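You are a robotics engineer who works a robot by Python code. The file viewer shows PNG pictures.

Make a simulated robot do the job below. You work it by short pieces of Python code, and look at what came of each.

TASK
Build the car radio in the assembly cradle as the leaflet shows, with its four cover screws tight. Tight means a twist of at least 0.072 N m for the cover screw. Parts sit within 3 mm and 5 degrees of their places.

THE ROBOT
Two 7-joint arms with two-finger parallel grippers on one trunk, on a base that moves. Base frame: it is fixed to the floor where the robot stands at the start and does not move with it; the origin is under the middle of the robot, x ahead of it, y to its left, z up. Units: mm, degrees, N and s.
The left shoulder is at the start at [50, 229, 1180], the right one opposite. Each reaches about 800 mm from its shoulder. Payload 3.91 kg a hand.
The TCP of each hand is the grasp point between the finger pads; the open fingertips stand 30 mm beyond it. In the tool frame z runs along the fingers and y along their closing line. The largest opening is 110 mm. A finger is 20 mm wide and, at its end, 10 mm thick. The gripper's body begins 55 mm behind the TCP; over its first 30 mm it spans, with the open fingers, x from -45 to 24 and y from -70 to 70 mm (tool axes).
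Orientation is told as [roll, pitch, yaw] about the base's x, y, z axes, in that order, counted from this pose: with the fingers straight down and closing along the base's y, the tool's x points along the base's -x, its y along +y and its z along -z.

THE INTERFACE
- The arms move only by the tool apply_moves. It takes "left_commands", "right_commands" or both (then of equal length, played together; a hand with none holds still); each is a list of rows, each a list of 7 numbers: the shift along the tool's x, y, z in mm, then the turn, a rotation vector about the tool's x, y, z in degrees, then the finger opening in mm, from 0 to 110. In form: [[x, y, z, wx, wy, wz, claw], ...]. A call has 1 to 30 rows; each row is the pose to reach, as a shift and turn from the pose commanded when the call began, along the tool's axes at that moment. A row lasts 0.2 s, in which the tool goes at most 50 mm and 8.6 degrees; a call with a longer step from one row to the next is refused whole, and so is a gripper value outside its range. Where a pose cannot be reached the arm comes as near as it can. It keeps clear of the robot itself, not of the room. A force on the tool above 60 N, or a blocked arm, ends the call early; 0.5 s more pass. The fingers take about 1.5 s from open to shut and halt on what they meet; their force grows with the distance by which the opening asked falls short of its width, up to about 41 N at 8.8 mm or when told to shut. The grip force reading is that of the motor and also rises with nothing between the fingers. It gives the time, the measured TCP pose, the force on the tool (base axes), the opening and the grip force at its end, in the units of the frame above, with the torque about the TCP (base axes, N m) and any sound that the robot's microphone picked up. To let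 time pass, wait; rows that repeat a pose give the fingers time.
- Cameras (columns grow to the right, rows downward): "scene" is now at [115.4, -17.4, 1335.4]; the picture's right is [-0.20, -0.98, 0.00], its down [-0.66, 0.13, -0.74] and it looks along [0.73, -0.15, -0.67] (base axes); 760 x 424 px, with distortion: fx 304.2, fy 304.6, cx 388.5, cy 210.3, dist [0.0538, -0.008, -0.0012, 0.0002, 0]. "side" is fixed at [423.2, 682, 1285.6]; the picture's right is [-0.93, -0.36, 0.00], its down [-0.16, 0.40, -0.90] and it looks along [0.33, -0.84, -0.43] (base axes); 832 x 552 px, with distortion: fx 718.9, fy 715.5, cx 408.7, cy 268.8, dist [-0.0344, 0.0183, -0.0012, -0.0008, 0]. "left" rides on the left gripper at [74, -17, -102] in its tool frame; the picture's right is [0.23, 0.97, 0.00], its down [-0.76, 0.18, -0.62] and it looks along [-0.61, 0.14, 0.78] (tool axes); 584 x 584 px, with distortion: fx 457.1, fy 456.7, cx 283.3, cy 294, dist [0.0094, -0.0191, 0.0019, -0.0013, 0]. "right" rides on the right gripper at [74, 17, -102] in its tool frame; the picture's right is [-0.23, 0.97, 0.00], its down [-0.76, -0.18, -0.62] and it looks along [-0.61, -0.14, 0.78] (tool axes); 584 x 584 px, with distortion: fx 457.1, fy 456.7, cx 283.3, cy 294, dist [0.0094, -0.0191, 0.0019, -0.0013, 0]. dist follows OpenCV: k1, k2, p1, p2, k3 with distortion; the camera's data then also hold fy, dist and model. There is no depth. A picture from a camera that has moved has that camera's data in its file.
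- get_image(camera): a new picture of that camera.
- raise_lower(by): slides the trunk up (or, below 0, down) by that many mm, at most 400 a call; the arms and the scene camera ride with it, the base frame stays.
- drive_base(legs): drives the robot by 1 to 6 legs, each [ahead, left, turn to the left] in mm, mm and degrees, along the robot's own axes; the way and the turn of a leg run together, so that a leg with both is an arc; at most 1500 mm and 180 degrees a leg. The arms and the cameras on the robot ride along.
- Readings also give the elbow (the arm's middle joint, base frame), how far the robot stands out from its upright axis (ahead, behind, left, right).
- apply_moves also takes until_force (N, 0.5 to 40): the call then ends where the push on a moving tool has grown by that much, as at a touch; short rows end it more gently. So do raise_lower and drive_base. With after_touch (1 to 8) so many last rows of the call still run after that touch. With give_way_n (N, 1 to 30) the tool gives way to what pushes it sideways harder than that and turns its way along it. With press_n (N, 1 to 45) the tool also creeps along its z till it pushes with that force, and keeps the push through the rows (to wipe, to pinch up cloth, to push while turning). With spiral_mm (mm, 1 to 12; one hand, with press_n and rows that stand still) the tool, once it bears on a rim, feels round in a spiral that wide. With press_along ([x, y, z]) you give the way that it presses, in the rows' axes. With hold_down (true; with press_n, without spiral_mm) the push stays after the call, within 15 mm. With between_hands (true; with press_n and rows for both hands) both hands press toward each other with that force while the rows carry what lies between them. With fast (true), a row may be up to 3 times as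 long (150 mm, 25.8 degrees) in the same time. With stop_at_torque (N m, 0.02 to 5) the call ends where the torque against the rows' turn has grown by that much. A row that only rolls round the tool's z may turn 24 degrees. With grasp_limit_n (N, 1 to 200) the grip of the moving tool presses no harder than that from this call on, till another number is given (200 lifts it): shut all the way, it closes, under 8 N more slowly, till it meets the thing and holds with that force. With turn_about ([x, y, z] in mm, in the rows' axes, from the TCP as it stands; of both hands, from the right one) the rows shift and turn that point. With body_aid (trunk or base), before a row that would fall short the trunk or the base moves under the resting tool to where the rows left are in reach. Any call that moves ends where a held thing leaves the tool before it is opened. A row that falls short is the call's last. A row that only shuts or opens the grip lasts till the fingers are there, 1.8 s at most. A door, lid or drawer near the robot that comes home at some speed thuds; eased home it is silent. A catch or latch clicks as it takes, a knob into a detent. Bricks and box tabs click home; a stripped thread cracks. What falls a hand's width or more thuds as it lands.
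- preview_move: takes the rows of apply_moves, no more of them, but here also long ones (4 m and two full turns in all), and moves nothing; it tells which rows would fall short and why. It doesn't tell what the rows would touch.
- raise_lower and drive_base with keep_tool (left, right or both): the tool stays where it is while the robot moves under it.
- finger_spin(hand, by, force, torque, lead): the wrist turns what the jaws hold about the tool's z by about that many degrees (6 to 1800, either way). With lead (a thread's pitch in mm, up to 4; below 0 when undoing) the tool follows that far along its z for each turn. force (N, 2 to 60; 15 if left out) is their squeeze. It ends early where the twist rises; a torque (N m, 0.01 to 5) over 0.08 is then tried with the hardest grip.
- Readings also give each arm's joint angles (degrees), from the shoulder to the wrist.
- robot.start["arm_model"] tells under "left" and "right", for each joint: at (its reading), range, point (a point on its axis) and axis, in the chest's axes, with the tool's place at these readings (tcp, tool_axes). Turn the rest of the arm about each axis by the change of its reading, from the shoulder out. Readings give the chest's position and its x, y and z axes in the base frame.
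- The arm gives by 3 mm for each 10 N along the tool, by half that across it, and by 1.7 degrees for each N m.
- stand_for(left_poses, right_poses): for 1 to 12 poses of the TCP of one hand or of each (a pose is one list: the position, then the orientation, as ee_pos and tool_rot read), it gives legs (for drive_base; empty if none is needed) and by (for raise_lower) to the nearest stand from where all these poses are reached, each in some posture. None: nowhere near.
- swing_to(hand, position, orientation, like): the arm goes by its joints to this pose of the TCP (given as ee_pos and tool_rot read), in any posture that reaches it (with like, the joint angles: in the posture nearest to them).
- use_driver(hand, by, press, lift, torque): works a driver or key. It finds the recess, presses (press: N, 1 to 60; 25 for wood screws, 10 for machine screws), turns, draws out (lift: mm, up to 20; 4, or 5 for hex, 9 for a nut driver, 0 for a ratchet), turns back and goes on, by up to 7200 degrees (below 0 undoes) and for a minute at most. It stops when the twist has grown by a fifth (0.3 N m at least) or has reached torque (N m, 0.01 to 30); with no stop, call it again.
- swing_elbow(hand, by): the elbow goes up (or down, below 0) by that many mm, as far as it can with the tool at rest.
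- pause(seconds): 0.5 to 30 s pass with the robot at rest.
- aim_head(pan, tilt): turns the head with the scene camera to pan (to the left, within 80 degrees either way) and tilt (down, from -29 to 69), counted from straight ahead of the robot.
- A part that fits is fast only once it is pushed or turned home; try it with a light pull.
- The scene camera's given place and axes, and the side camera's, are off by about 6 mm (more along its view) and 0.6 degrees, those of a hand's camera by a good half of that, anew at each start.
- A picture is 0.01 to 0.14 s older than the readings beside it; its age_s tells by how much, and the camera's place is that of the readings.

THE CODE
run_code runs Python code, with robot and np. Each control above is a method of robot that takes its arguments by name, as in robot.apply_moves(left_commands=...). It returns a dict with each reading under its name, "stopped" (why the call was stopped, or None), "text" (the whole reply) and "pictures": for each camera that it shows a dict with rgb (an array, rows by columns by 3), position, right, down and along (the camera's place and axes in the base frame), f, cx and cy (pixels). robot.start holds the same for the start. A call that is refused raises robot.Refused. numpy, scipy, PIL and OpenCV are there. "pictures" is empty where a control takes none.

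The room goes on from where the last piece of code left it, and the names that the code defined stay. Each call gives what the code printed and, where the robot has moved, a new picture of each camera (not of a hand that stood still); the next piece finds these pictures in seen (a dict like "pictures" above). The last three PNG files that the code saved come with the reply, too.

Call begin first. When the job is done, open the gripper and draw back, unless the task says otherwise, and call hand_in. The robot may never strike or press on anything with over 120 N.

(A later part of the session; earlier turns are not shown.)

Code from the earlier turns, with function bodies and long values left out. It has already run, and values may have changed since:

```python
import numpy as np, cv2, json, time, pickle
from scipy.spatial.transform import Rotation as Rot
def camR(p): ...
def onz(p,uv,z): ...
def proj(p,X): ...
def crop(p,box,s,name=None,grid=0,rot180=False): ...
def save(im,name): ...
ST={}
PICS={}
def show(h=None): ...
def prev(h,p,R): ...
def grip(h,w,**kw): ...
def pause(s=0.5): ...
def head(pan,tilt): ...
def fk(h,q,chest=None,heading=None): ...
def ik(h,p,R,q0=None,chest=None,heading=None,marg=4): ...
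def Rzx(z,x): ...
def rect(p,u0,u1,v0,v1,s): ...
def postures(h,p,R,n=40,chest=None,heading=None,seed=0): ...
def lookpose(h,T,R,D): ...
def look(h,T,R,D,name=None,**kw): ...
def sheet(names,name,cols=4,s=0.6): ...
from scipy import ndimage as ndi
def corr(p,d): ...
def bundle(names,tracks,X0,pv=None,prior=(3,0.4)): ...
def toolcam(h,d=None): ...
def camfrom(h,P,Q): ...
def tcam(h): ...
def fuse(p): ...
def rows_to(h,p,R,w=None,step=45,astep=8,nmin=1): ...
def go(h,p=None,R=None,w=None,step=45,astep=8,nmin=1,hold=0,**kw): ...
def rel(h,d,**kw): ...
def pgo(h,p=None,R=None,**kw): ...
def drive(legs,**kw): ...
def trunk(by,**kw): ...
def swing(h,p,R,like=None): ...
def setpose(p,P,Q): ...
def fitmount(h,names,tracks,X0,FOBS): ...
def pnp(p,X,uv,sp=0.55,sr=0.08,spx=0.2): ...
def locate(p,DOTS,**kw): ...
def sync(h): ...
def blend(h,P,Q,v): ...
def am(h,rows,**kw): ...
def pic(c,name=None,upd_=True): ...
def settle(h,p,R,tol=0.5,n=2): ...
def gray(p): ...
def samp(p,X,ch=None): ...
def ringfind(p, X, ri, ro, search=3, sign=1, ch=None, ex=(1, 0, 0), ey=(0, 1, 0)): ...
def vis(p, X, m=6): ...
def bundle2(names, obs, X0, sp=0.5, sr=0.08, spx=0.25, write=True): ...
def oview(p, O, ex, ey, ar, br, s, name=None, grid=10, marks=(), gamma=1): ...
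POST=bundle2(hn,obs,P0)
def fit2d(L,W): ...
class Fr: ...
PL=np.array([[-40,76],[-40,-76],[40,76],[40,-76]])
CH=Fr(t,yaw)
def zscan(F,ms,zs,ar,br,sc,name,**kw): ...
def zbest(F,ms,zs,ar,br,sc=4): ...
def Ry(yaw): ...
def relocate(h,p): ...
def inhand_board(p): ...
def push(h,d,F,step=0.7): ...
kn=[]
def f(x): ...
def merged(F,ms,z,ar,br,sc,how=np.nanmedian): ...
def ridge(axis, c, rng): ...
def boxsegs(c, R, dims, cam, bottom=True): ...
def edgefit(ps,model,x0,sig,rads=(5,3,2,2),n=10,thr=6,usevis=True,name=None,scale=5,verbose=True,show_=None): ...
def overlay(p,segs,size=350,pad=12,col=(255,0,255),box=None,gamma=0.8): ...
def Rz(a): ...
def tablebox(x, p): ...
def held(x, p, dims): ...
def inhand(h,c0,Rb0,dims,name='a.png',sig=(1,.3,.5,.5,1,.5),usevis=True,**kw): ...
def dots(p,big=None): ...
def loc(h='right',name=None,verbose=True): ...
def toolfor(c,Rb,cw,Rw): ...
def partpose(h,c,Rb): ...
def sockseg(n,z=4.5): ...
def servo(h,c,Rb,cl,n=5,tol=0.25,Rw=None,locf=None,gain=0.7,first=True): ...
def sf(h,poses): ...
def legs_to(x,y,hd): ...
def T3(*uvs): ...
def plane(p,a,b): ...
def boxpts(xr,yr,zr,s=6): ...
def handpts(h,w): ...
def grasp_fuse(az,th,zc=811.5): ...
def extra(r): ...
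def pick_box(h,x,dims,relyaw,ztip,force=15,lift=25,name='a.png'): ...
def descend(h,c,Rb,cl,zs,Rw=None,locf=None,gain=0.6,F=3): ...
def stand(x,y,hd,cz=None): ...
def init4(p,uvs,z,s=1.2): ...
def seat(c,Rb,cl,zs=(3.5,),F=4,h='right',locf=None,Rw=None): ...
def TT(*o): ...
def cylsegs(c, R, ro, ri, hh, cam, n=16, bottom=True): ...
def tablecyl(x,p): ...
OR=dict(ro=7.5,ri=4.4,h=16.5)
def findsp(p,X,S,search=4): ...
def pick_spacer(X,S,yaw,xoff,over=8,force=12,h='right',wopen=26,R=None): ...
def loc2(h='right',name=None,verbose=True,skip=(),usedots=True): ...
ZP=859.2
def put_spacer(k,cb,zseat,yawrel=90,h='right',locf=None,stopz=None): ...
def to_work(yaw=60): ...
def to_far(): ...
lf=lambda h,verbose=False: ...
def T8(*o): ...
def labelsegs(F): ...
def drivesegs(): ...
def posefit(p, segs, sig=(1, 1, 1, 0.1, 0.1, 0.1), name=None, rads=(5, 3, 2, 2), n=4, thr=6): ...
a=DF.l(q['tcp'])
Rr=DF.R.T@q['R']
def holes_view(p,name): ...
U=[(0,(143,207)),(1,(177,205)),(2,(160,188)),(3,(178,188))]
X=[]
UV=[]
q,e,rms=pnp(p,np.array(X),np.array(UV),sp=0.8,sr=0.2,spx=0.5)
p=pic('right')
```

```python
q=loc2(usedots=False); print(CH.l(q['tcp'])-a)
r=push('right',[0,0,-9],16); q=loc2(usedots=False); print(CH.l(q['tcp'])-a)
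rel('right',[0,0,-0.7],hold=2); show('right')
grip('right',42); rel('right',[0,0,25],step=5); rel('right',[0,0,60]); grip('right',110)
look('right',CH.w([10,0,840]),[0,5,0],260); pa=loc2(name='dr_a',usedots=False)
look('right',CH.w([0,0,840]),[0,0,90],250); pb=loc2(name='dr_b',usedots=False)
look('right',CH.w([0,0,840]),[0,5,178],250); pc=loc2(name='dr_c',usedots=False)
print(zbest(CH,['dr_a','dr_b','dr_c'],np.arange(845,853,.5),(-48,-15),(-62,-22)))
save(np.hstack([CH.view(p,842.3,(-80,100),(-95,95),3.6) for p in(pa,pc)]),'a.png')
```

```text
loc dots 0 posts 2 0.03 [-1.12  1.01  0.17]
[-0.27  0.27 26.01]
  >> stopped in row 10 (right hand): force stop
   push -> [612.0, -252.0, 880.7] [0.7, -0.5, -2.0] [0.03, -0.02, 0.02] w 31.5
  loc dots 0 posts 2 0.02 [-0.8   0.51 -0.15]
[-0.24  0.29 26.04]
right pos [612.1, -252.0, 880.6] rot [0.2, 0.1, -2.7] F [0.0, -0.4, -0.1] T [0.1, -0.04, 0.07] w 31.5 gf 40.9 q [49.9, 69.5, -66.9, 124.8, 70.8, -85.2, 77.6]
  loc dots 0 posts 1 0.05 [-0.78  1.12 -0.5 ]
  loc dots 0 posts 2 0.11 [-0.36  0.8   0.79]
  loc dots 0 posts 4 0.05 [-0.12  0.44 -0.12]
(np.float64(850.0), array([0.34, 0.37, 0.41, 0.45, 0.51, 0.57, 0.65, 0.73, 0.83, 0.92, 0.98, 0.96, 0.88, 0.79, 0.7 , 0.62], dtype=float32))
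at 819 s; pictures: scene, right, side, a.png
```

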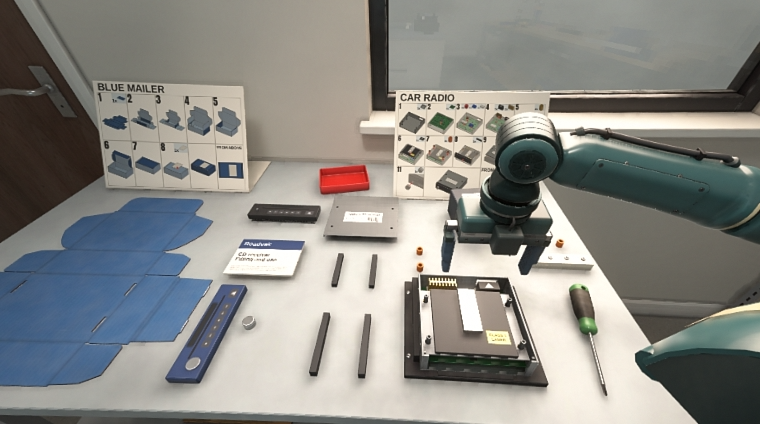

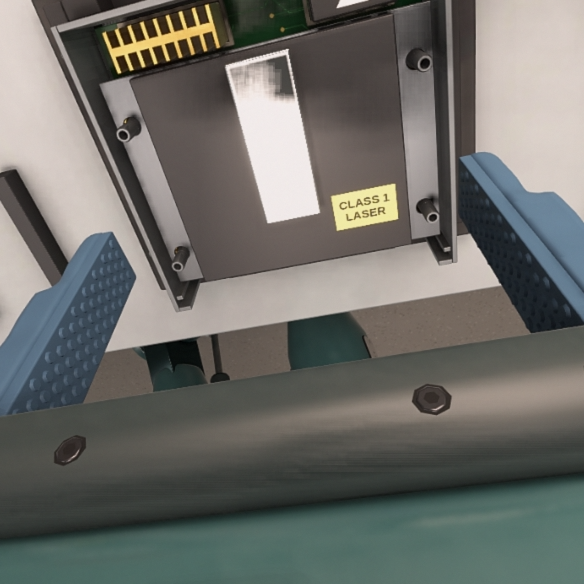

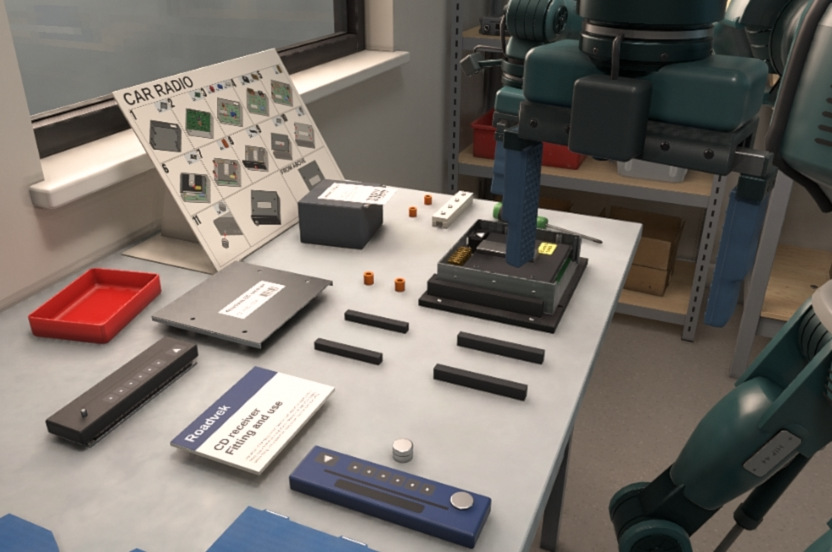

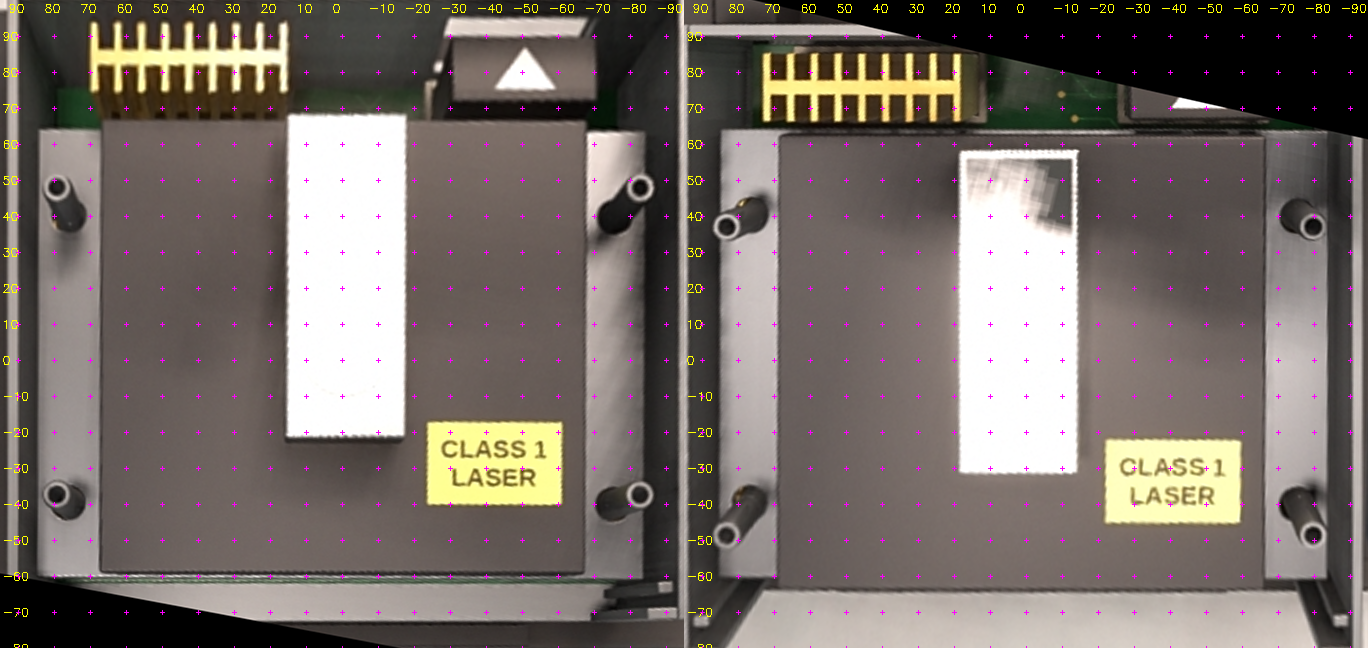

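```python
def rectsegs(x0,x1,y0,y1,z,F=None):
    F=F or CH; C=[F.w([x,y,z]) for x,y in((x0,y0),(x0,y1),(x1,y1),(x1,y0))]
    return [(C[i],C[(i+1)%4],True) for i in range(4)]
xl=edgefit([pa,pb,pc],lambda x,p:rectsegs(*x),[-41.6,-18,-59.8,-22.2,850],[1,1,1,1,1],rads=(3,2,2))
xb=edgefit([pa,pb,pc],lambda x,p:rectsegs(*x),[-27,60,-16,16,857.3],[2,2,2,2,1],rads=(4,3,2,2),name='a.png')
hb=[PICS['h%db'%i] for i in range(8)]+[PICS[m+'b'] for m in kn]
def wallsegs(x):
    yi,yo,xi,xo,z=x; S_=[]
    for s in(-1,1):
        for y in(yi,yo):
            for a_,b_ in((-62,-10),(-10,40),(40,88)): S_.append((CH.w([a_,s*y,z]),CH.w([b_,s*y,z]),True))
    for xx in(xi,xo):
        for a_,b_ in((-84,-28),(-28,28),(28,84)): S_.append((CH.w([xx,a_,z]),CH.w([xx,b_,z]),True))
    return S_
xw=edgefit(hb,lambda x,p:wallsegs(x),[86,89,90,93,859.3],[1,1,1,1,1],rads=(2,1.5,1.5),n=4)
# the front rails
ms=['h6b','h7b','h4b','k5b','k6b','k4b','h3b','k0b']
im=[]
for sg in(1,-1):
    row=[]
    for m in ms:
        yr=(72,94) if sg>0 else (-94,-72)
        row.append(CH.view(PICS[m],xw[4],(-78,-54),yr,8,grid=4,gamma=0.8))
    im.append(np.hstack(row))
save(np.vstack(im),'b.png')
```

```text
fit [-41.24 -19.02 -58.54 -22.34 850.11] n 120 med px 0.24
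fit [-24.47  59.76 -15.1   15.79 857.86] n 120 med px 0.25
fit [ 86.25  88.87  89.75  92.55 859.23] n 850 med px 0.25
at 819 s; pictures: a.png, b.png
```

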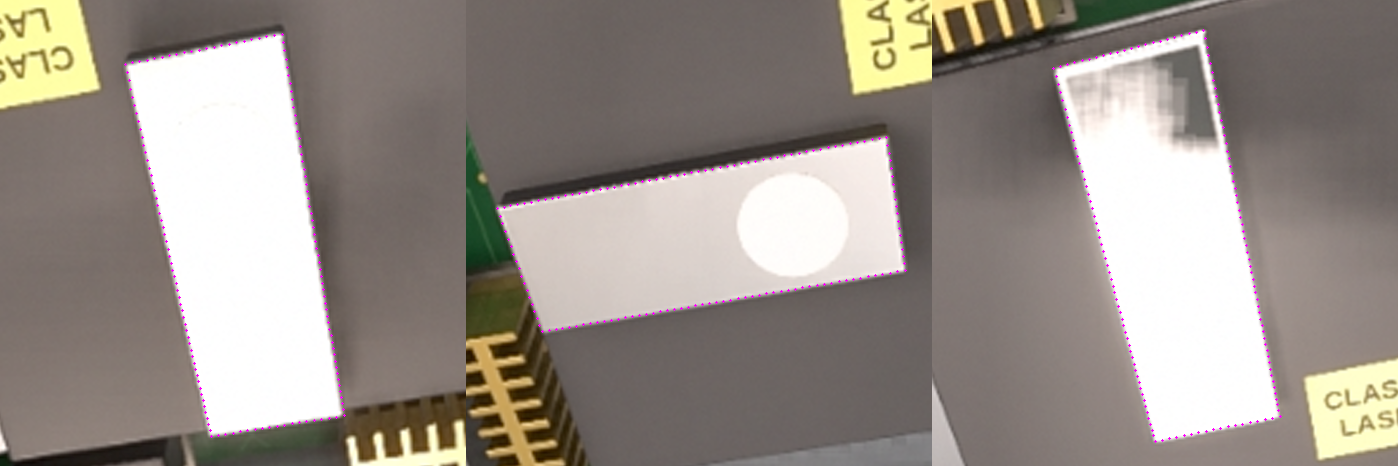

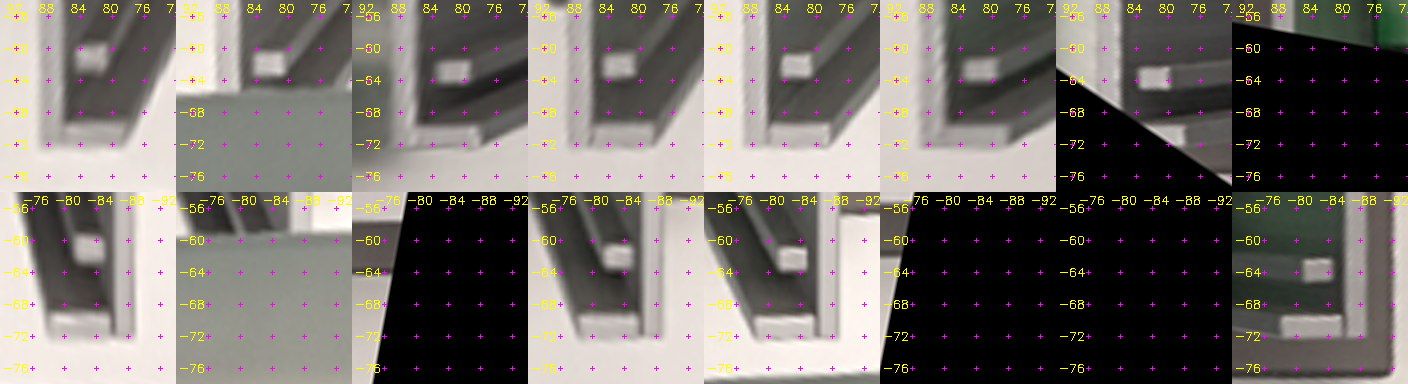

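```python
def ringsegs(X,r): return [s for s in cylsegs(np.array(X),np.eye(3),r,0,0.0,dict(position=np.array(X)+[100,0,0]),n=10,bottom=False) if s[2] and np.linalg.norm(s[0]-s[1])>0.1]
def split(sg,n=2): return [(a+(b-a)*i/n,a+(b-a)*(i+1)/n,ok) for a,b,ok in sg for i in range(n)]
SEG0=split(rectsegs(*xl))+split(rectsegs(*xb),3)+wallsegs(xw)
def loc3(h='right',verbose=False,skip=(),name=None,extra_=()):
    p=pic(h); sg=SEG0+[s for k in range(4) if k not in skip for s in ringsegs(POST[k],2.0)]+list(extra_)
    P,Q=p['tcp'],p['R']
    def mod(x,pp):
        Rr=Rot.from_rotvec(x[3:],degrees=True).as_matrix()
        return [(P+x[:3]+Rr@(a-P),P+x[:3]+Rr@(b-P),ok) for a,b,ok in sg]
    x=edgefit([p],mod,np.zeros(6),(.8,.8,.6,.1,.1,.1),n=5,rads=(4,2.5,2),verbose=verbose,thr=12)
    Rr=Rot.from_rotvec(x[3:],degrees=True).as_matrix(); q=setpose(p,P-Rr.T@x[:3],Rr.T@Q); relocate(h,q)
    if name: save(overlay(q,sg,size=1168,box=(0,0,584,400)),name)
    return q
def put_orange(k,cb,zseat=842.7,h='right'):
    lf=lambda h,verbose=False: loc3(h,skip=(k,))
    Rb=Ry(90).T; cl=np.array([*PL[k],zseat],float); top=ZP-zseat
    P,Q=toolfor(cb,Rb,CH.w(cl+[0,0,top+35]),CH.R); pgo(h,P,Q,hold=1); loc3(h,verbose=True)
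    q,r=descend(h,cb,Rb,cl,[top+20,top+10,top+5,top+1.5],locf=lf)
    save(overlay(q,SEG0,size=1168,box=(0,0,584,400)),'b.png')
    if r['stopped']: return False
    q,r=descend(h,cb,Rb,cl,[top-2,top-6,top-11,3],locf=lf,F=3)
    if not r['stopped']: r=push(h,[0,0,-7],4,step=0.7)
    q=lf(h); e=partpose(h,cb,Rb)[0]-cl; print(e); save(crop(q,(200,120,380,300),3.5),'c.png')
    return abs(e[2])<1.3
def release_spacer(w=19.5):
    grip('right',w); rel('right',[0,0,22],step=4,until_force=4); rel('right',[0,0,50])
o1=onz(PICS['d0b'],np.array([62,153])/0.8,816.5); o2=onz(PICS['d4b'],np.array([433,23])/0.8,816.5); o1b=onz(PICS['d4b'],np.array([424,102])/0.8,816.5); print(o1,o1b,o2)
pgo('right',[760,-185,930],Ry(90))
cb=pick_spacer(o1b,OR,45,-2.5,over=7.3,force=10); print(cb)
```

```text
[ 763.95 -174.22  816.5 ] [ 766.3  -176.25  816.5 ] [ 815.92 -180.14  816.5 ]
w 13.3 gf 9.7 ztool 22.69346807317845
top in tool [-4.52 -0.97 22.69] 42.697357177734375
[-4.52 -0.49 39.19]
at 832 s; pictures: scene, right, side, a.png
```

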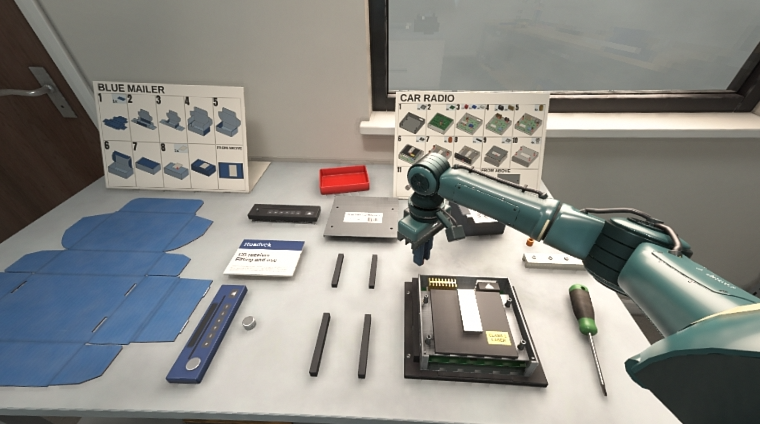

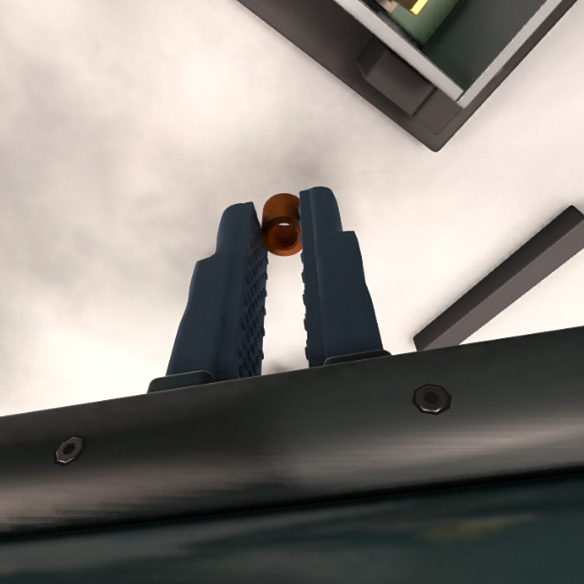

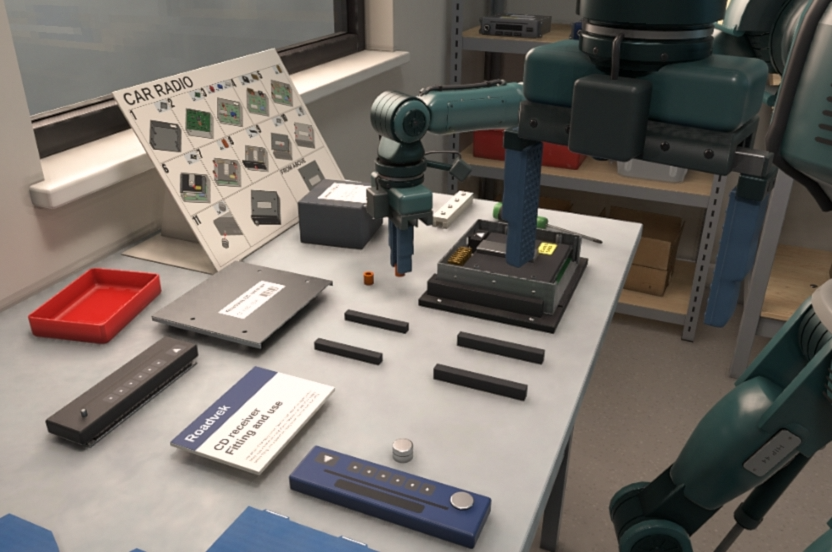

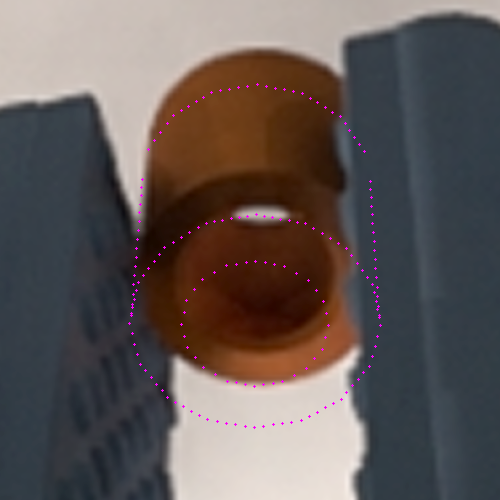

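```python
def held_spacer(S,ztop,h='right',name='a.png'):
    p=pic(h); t=setpose(p,np.zeros(3),np.eye(3)); B=ndi.gaussian_filter(p['rgb'][...,2].astype(np.float32),0.6)
    xs=np.arange(-9,9,0.05); out=[]
    for z,sg in((ztop,-1),(ztop+S['h'],1)):
        an=np.radians(np.linspace(-35,35,15)); d=np.c_[sg*np.cos(an),np.sin(an),0*an]; sc=[]
        for x in xs:
            c0=np.array([x,0,z]); sc.append((samp(t,c0+d*(S['ro']+0.3),B)-samp(t,c0+d*(S['ro']-0.3),B)).mean())
        out.append(xs[int(np.argmax(sc))])
    print('x top, x bottom',np.round(out,2)); x=np.mean(out)
    save(overlay(t,cylsegs(np.array([x,0,ztop+S['h']]),np.diag([1.,-1,-1]),S['ro'],S['ri'],S['h'],t),size=500,pad=15),name)
    return np.array([x,0,ztop+S['h']])
OR['ro']=7.2
cb=held_spacer(OR,22.7); print(cb)
rel('right',[0,0,50])
ok=put_orange(0,cb); print(ok)
```

```text
x top, x bottom [-1.8 -1.8]
[-1.8  0.  39.2]
fit [ 0.36 -0.   -0.12 -0.   -0.01 -0.01] n 34 med px 0.08
  z 36.5 part [ 0.34 -0.04 34.98] [-0.03  0.15 -0.06] [0.0, 0.0, 0.1]
  z 26.5 part [ 0.47  0.15 27.3 ] [-0.01  0.11 -0.04] [-0.5, 0.2, 1.0]
  z 21.5 part [ 0.54 -0.09 21.42] [-0.01  0.15 -0.07] [1.0, 0.8, -0.9]
  z 18.0 part [ 0.48 -0.22 17.61] [-0.01  0.17 -0.08] [-0.9, 0.6, -0.4]
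  z 14.5 part [ 0.45  0.7  15.17] [-0.17  0.11 -0.15] [0.2, 0.1, 0.3]
  z 10.5 part [-0.28 -0.35 10.61] [-0.1   0.1  -0.12] [-0.1, 0.4, -0.4]
  z 5.5 part [-0.15  0.27  5.48] [-0.04  0.16 -0.13] [-0.1, 0.0, -0.5]
  z 3 part [-0.11  0.34  2.99] [-0.02  0.15 -0.13] [-0.2, 0.7, -0.4]
  >> stopped in row 8 (right hand): force stop
   push -> [571.6, -176.4, 881.0] [0.5, -0.2, -0.3] [0.01, 0.01, 0.0] w 13.3
[-0.13 -0.49 -0.45]
True
at 845 s; pictures: scene, right, side, a.png, b.png, c.png
```

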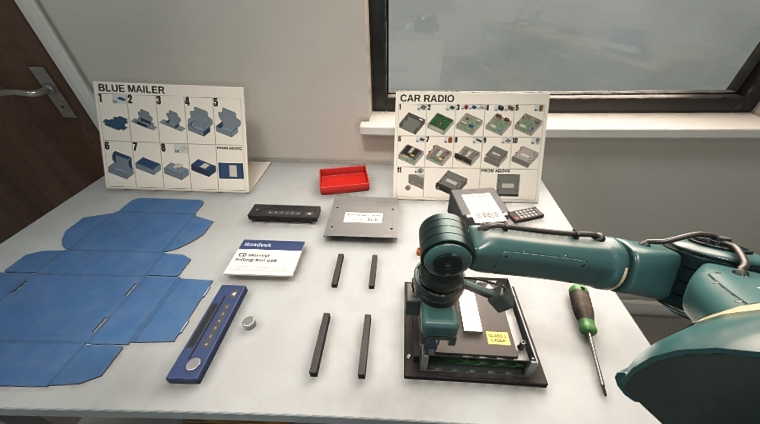

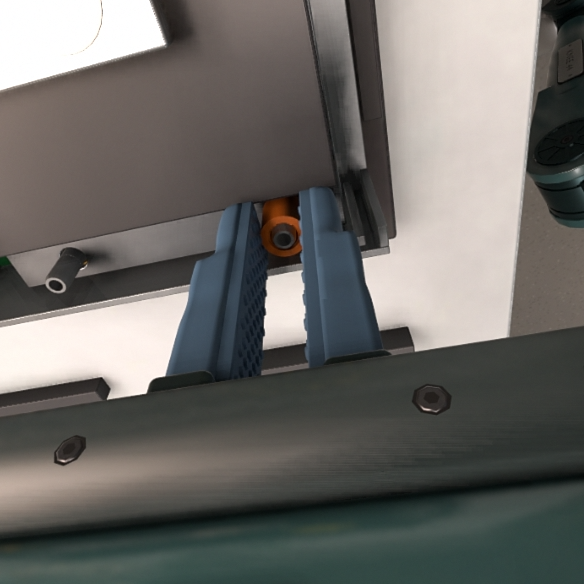

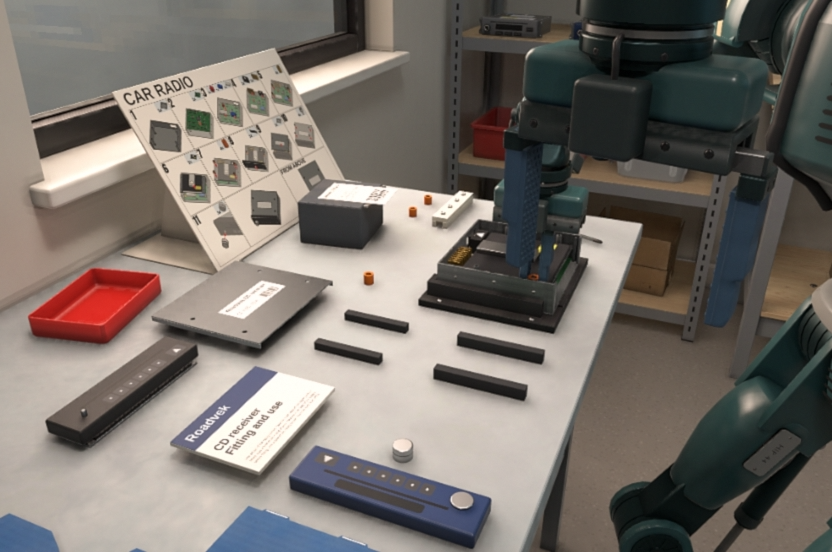

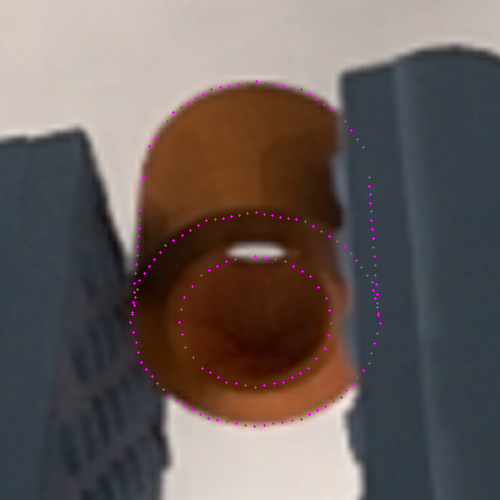

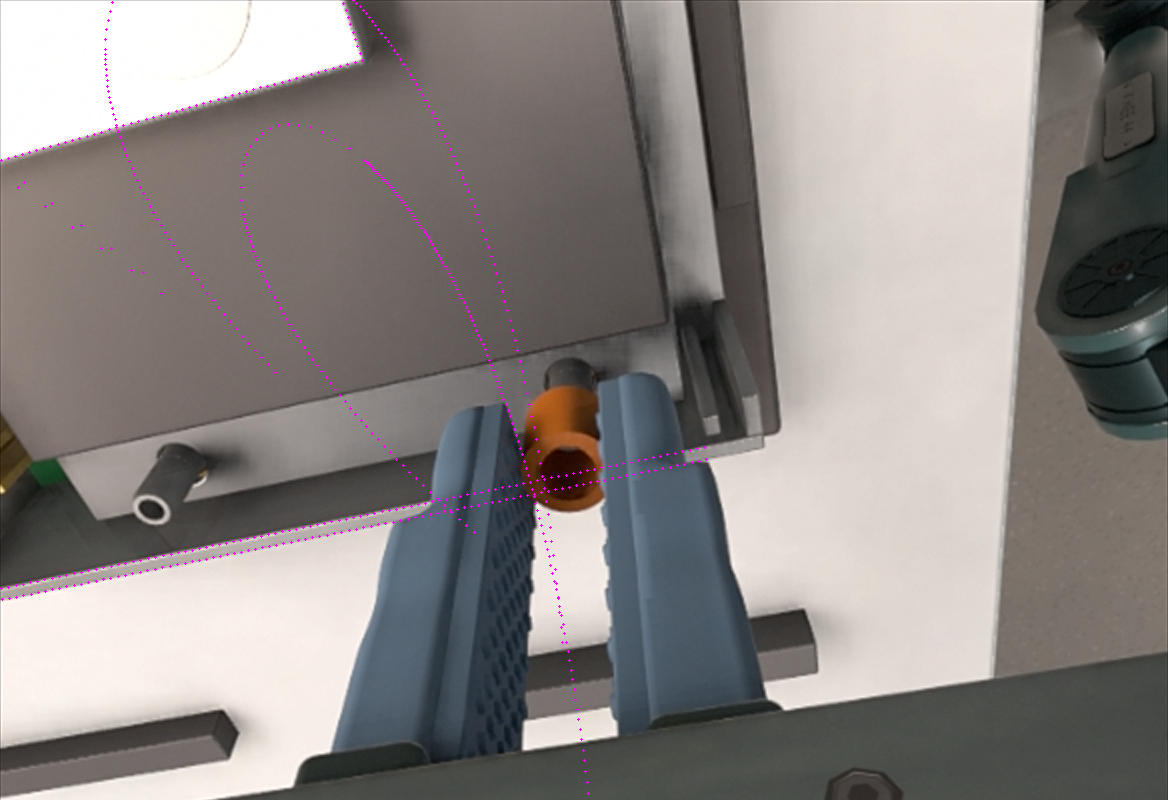

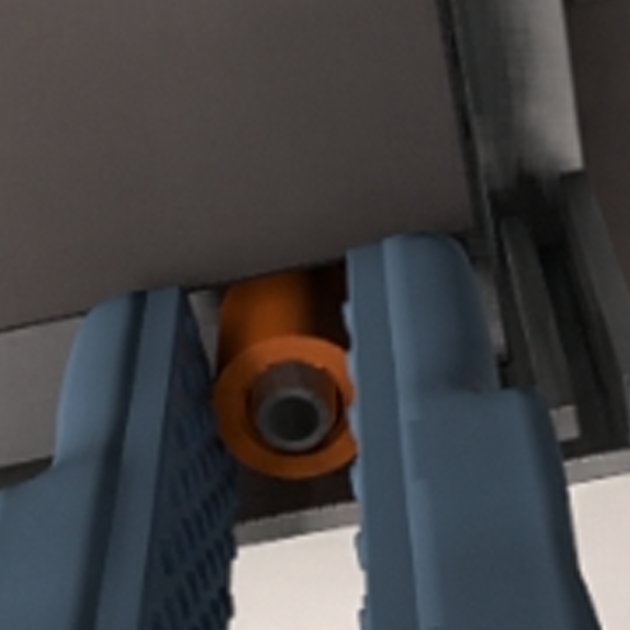

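```python
_proj=proj
def proj(p,X):
    X=np.array(X,float); Xc=(X.reshape(-1,3)-np.array(p['position']))@camR(p)
    z=np.maximum(Xc[:,2],1e-3); x=Xc[:,0]/z; y=Xc[:,1]/z; k1,k2,p1,p2,k3=p['dist']; r2=np.minimum(x*x+y*y,2.3)
    rad=1+k1*r2+k2*r2*r2+k3*r2**3; xs=np.clip(x,-1.6,1.6); ys=np.clip(y,-1.6,1.6)
    u=p['f']*(x*rad+2*p1*xs*ys+p2*(r2+2*xs*xs))+p['cx']; v=p['fy']*(y*rad+p1*(r2+2*ys*ys)+2*p2*xs*ys)+p['cy']
    o=np.clip(np.c_[u,v],-5000,5000)
    return o[0] if X.ndim==1 else o.reshape(X.shape[:-1]+(2,))
def fetch_orange(X,yaw,xoff):
    cb=pick_spacer(X,OR,yaw,xoff,over=7.3,force=10); cb=held_spacer(OR,cb[2]-OR['h']); print(cb); rel('right',[0,0,60]); return cb
release_spacer(18)
pgo('right',[790,-185,930],Ry(60))
cb=fetch_orange(o2,45,-2.8)
ok=put_orange(2,cb); print(ok)
```

```text
w 13.8 gf 11.3 ztool 22.816423575981958
top in tool [-5.41 -0.82 22.82] 46.817169189453125
x top, x bottom [-2.55 -2.35]
[-2.45  0.   39.32]
fit [-0.03  0.38  0.31  0.03 -0.01 -0.07] n 39 med px 0.04
  z 36.5 part [ 0.18 -0.24 37.09] [-0.1   0.25  0.28] [-0.7, -0.2, 0.2]
  z 26.5 part [ 0.45 -0.51 25.65] [-0.16  0.25  0.26] [-0.4, -0.1, 0.9]
  z 21.5 part [ 0.78 -0.27 21.55] [-0.15  0.23  0.18] [-0.1, 0.5, -0.5]
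  z 18.0 part [-0.36 -0.21 18.91] [-0.18  0.25  0.23] [-0.1, -0.2, -0.1]
  z 14.5 part [ 0.15 -0.13 14.05] [-0.2   0.24  0.24] [0.1, -0.8, 0.0]
  z 10.5 part [ 0.3  -0.13 10.46] [-0.21  0.22  0.24] [0.4, -0.6, 0.1]
  z 5.5 part [-0.11  0.71  5.38] [-0.21  0.21  0.21] [0.4, 0.5, -0.1]
  z 3 part [-0.09  0.65  2.91] [-0.18  0.23  0.21] [0.1, -0.2, 0.1]
  >> stopped in row 11 (right hand): force stop
   push -> [652.5, -180.3, 881.8] [-0.3, 0.1, -0.1] [0.0, 0.01, -0.03] w 13.8
[ 0.03 -0.12 -0.76]
True
at 872 s; pictures: scene, right, side, a.png, b.png, c.png
```

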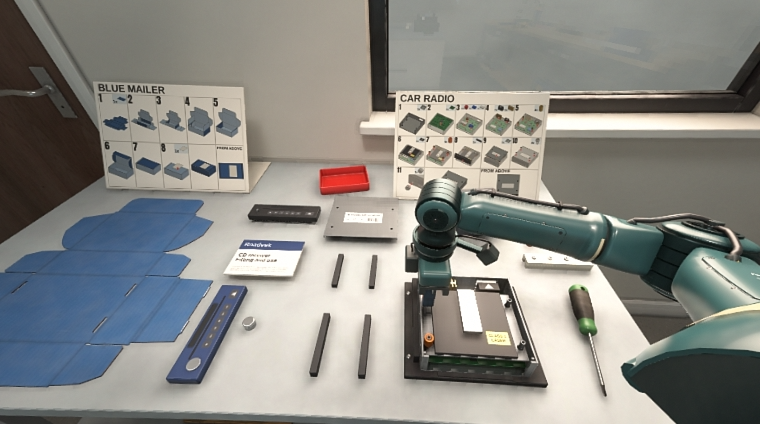

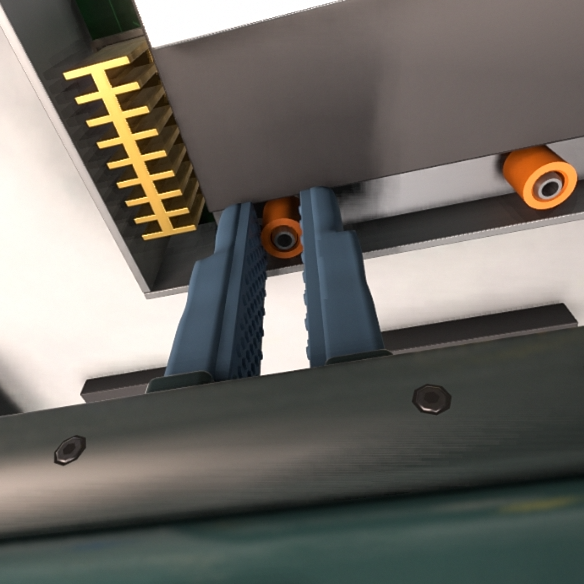

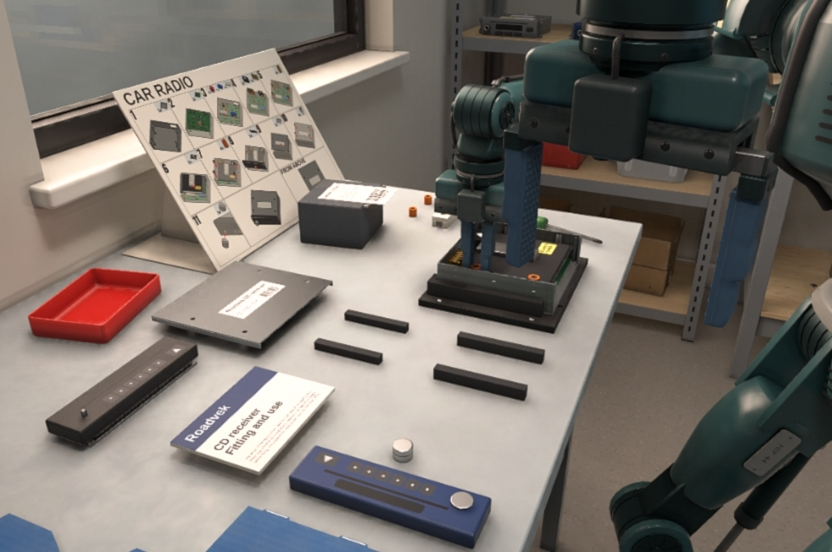

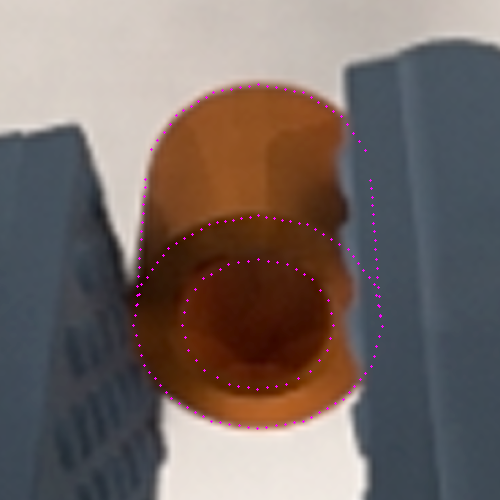

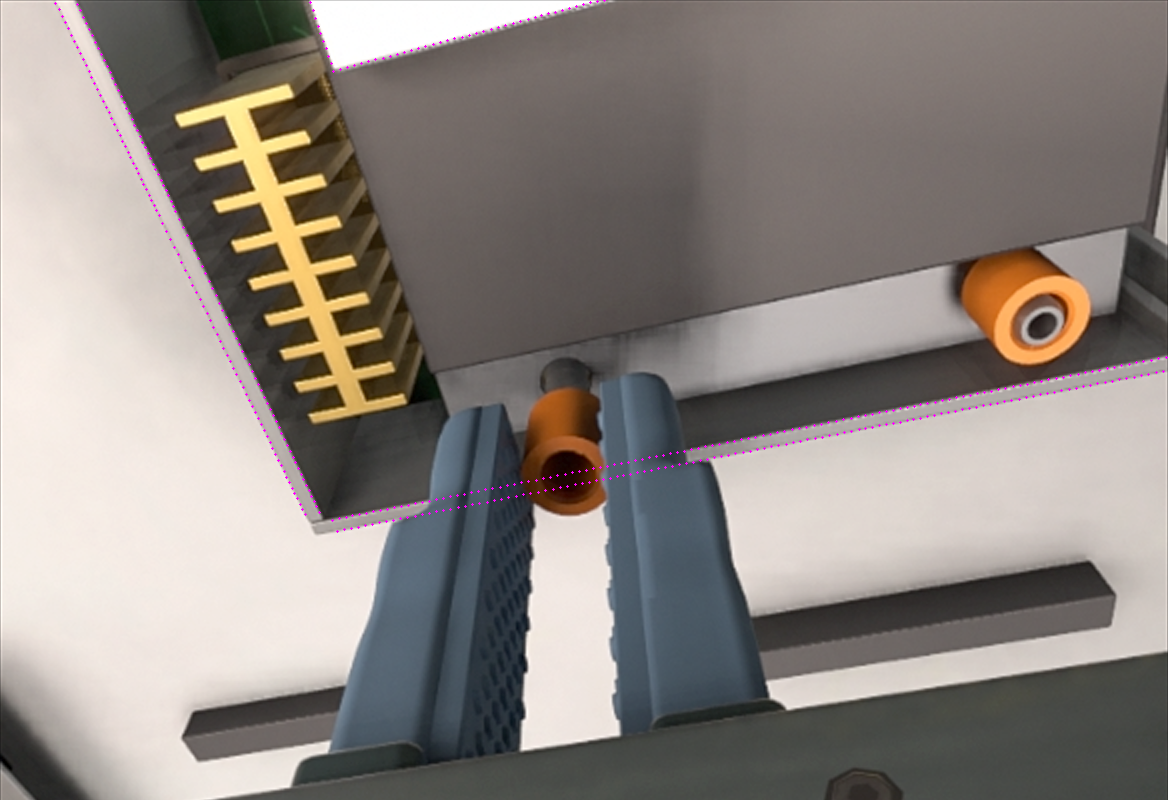

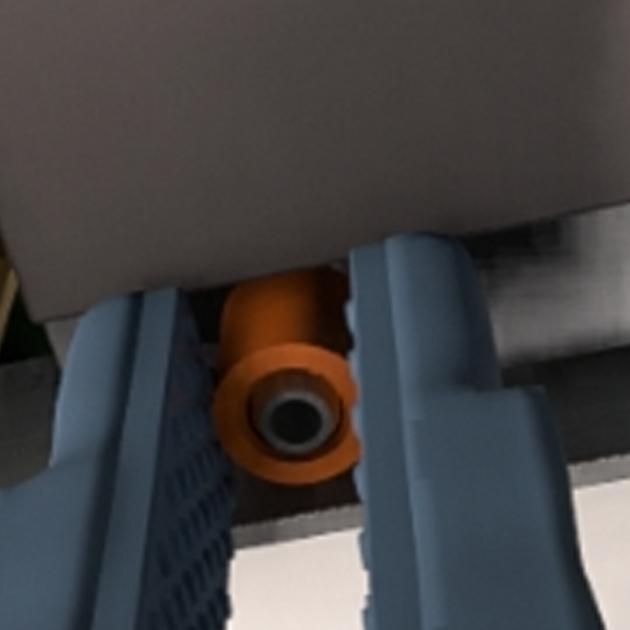

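```python
release_spacer(18.5)
pgo('right',[740,-330,980],[0,0,40])
stand(200,-270,22,1150); head(-22,38)
pgo('right',[830,-455,930],Ry(0))
cb=fetch_orange([849.3,-455],0,2.8)
pgo('right',[740,-400,930],Ry(60))
ok=put_orange(3,cb); print(ok)
```

```text
base [201.1, -271.7, 21.5] chest [200.5, -274.2, 1152.8]
w 14.4 gf 11.6 ztool 23.08585188739835
top in tool [ 3.5   0.03 23.09] 77.69236755371094
x top, x bottom [3.65 3.85]
[ 3.75  0.   39.59]
fit [-0.05 -0.13 -0.19  0.03  0.02  0.06] n 127 med px 0.25
  z 36.5 part [ 0.92  0.57 36.34] [ 0.26  0.03 -0.04] [-0.3, 0.9, -0.3]
  z 26.5 part [ 1.35  0.9  26.16] [ 0.28  0.08 -0.06] [-0.1, -0.2, -1.1]
  z 21.5 part [ 0.39 -0.19 21.44] [ 0.28  0.13 -0.04] [0.7, 0.5, -0.3]
  z 18.0 part [-0.86 -0.23 18.57] [ 0.31  0.14 -0.03] [-0.5, 0.5, -0.5]
  z 14.5 part [ 0.29 -0.38 14.8 ] [ 0.33  0.15 -0.03] [-0.8, 0.6, 1.0]
  z 10.5 part [ 0.47 -0.2  10.13] [ 0.37  0.16 -0.  ] [-0.8, 0.0, -0.1]
  z 5.5 part [-0.56 -0.1   5.69] [ 0.36  0.16 -0.02] [0.0, 0.7, -0.6]
  >> stopped in row 3 (right hand): force stop
  z 3 part [-0.46  0.38  2.73] [0.29 0.17 0.01] [0.6, -0.7, -0.2]
[-0.48  0.42  2.7 ]
False
at 904 s; pictures: scene, right, left, side, a.png, b.png, c.png
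```

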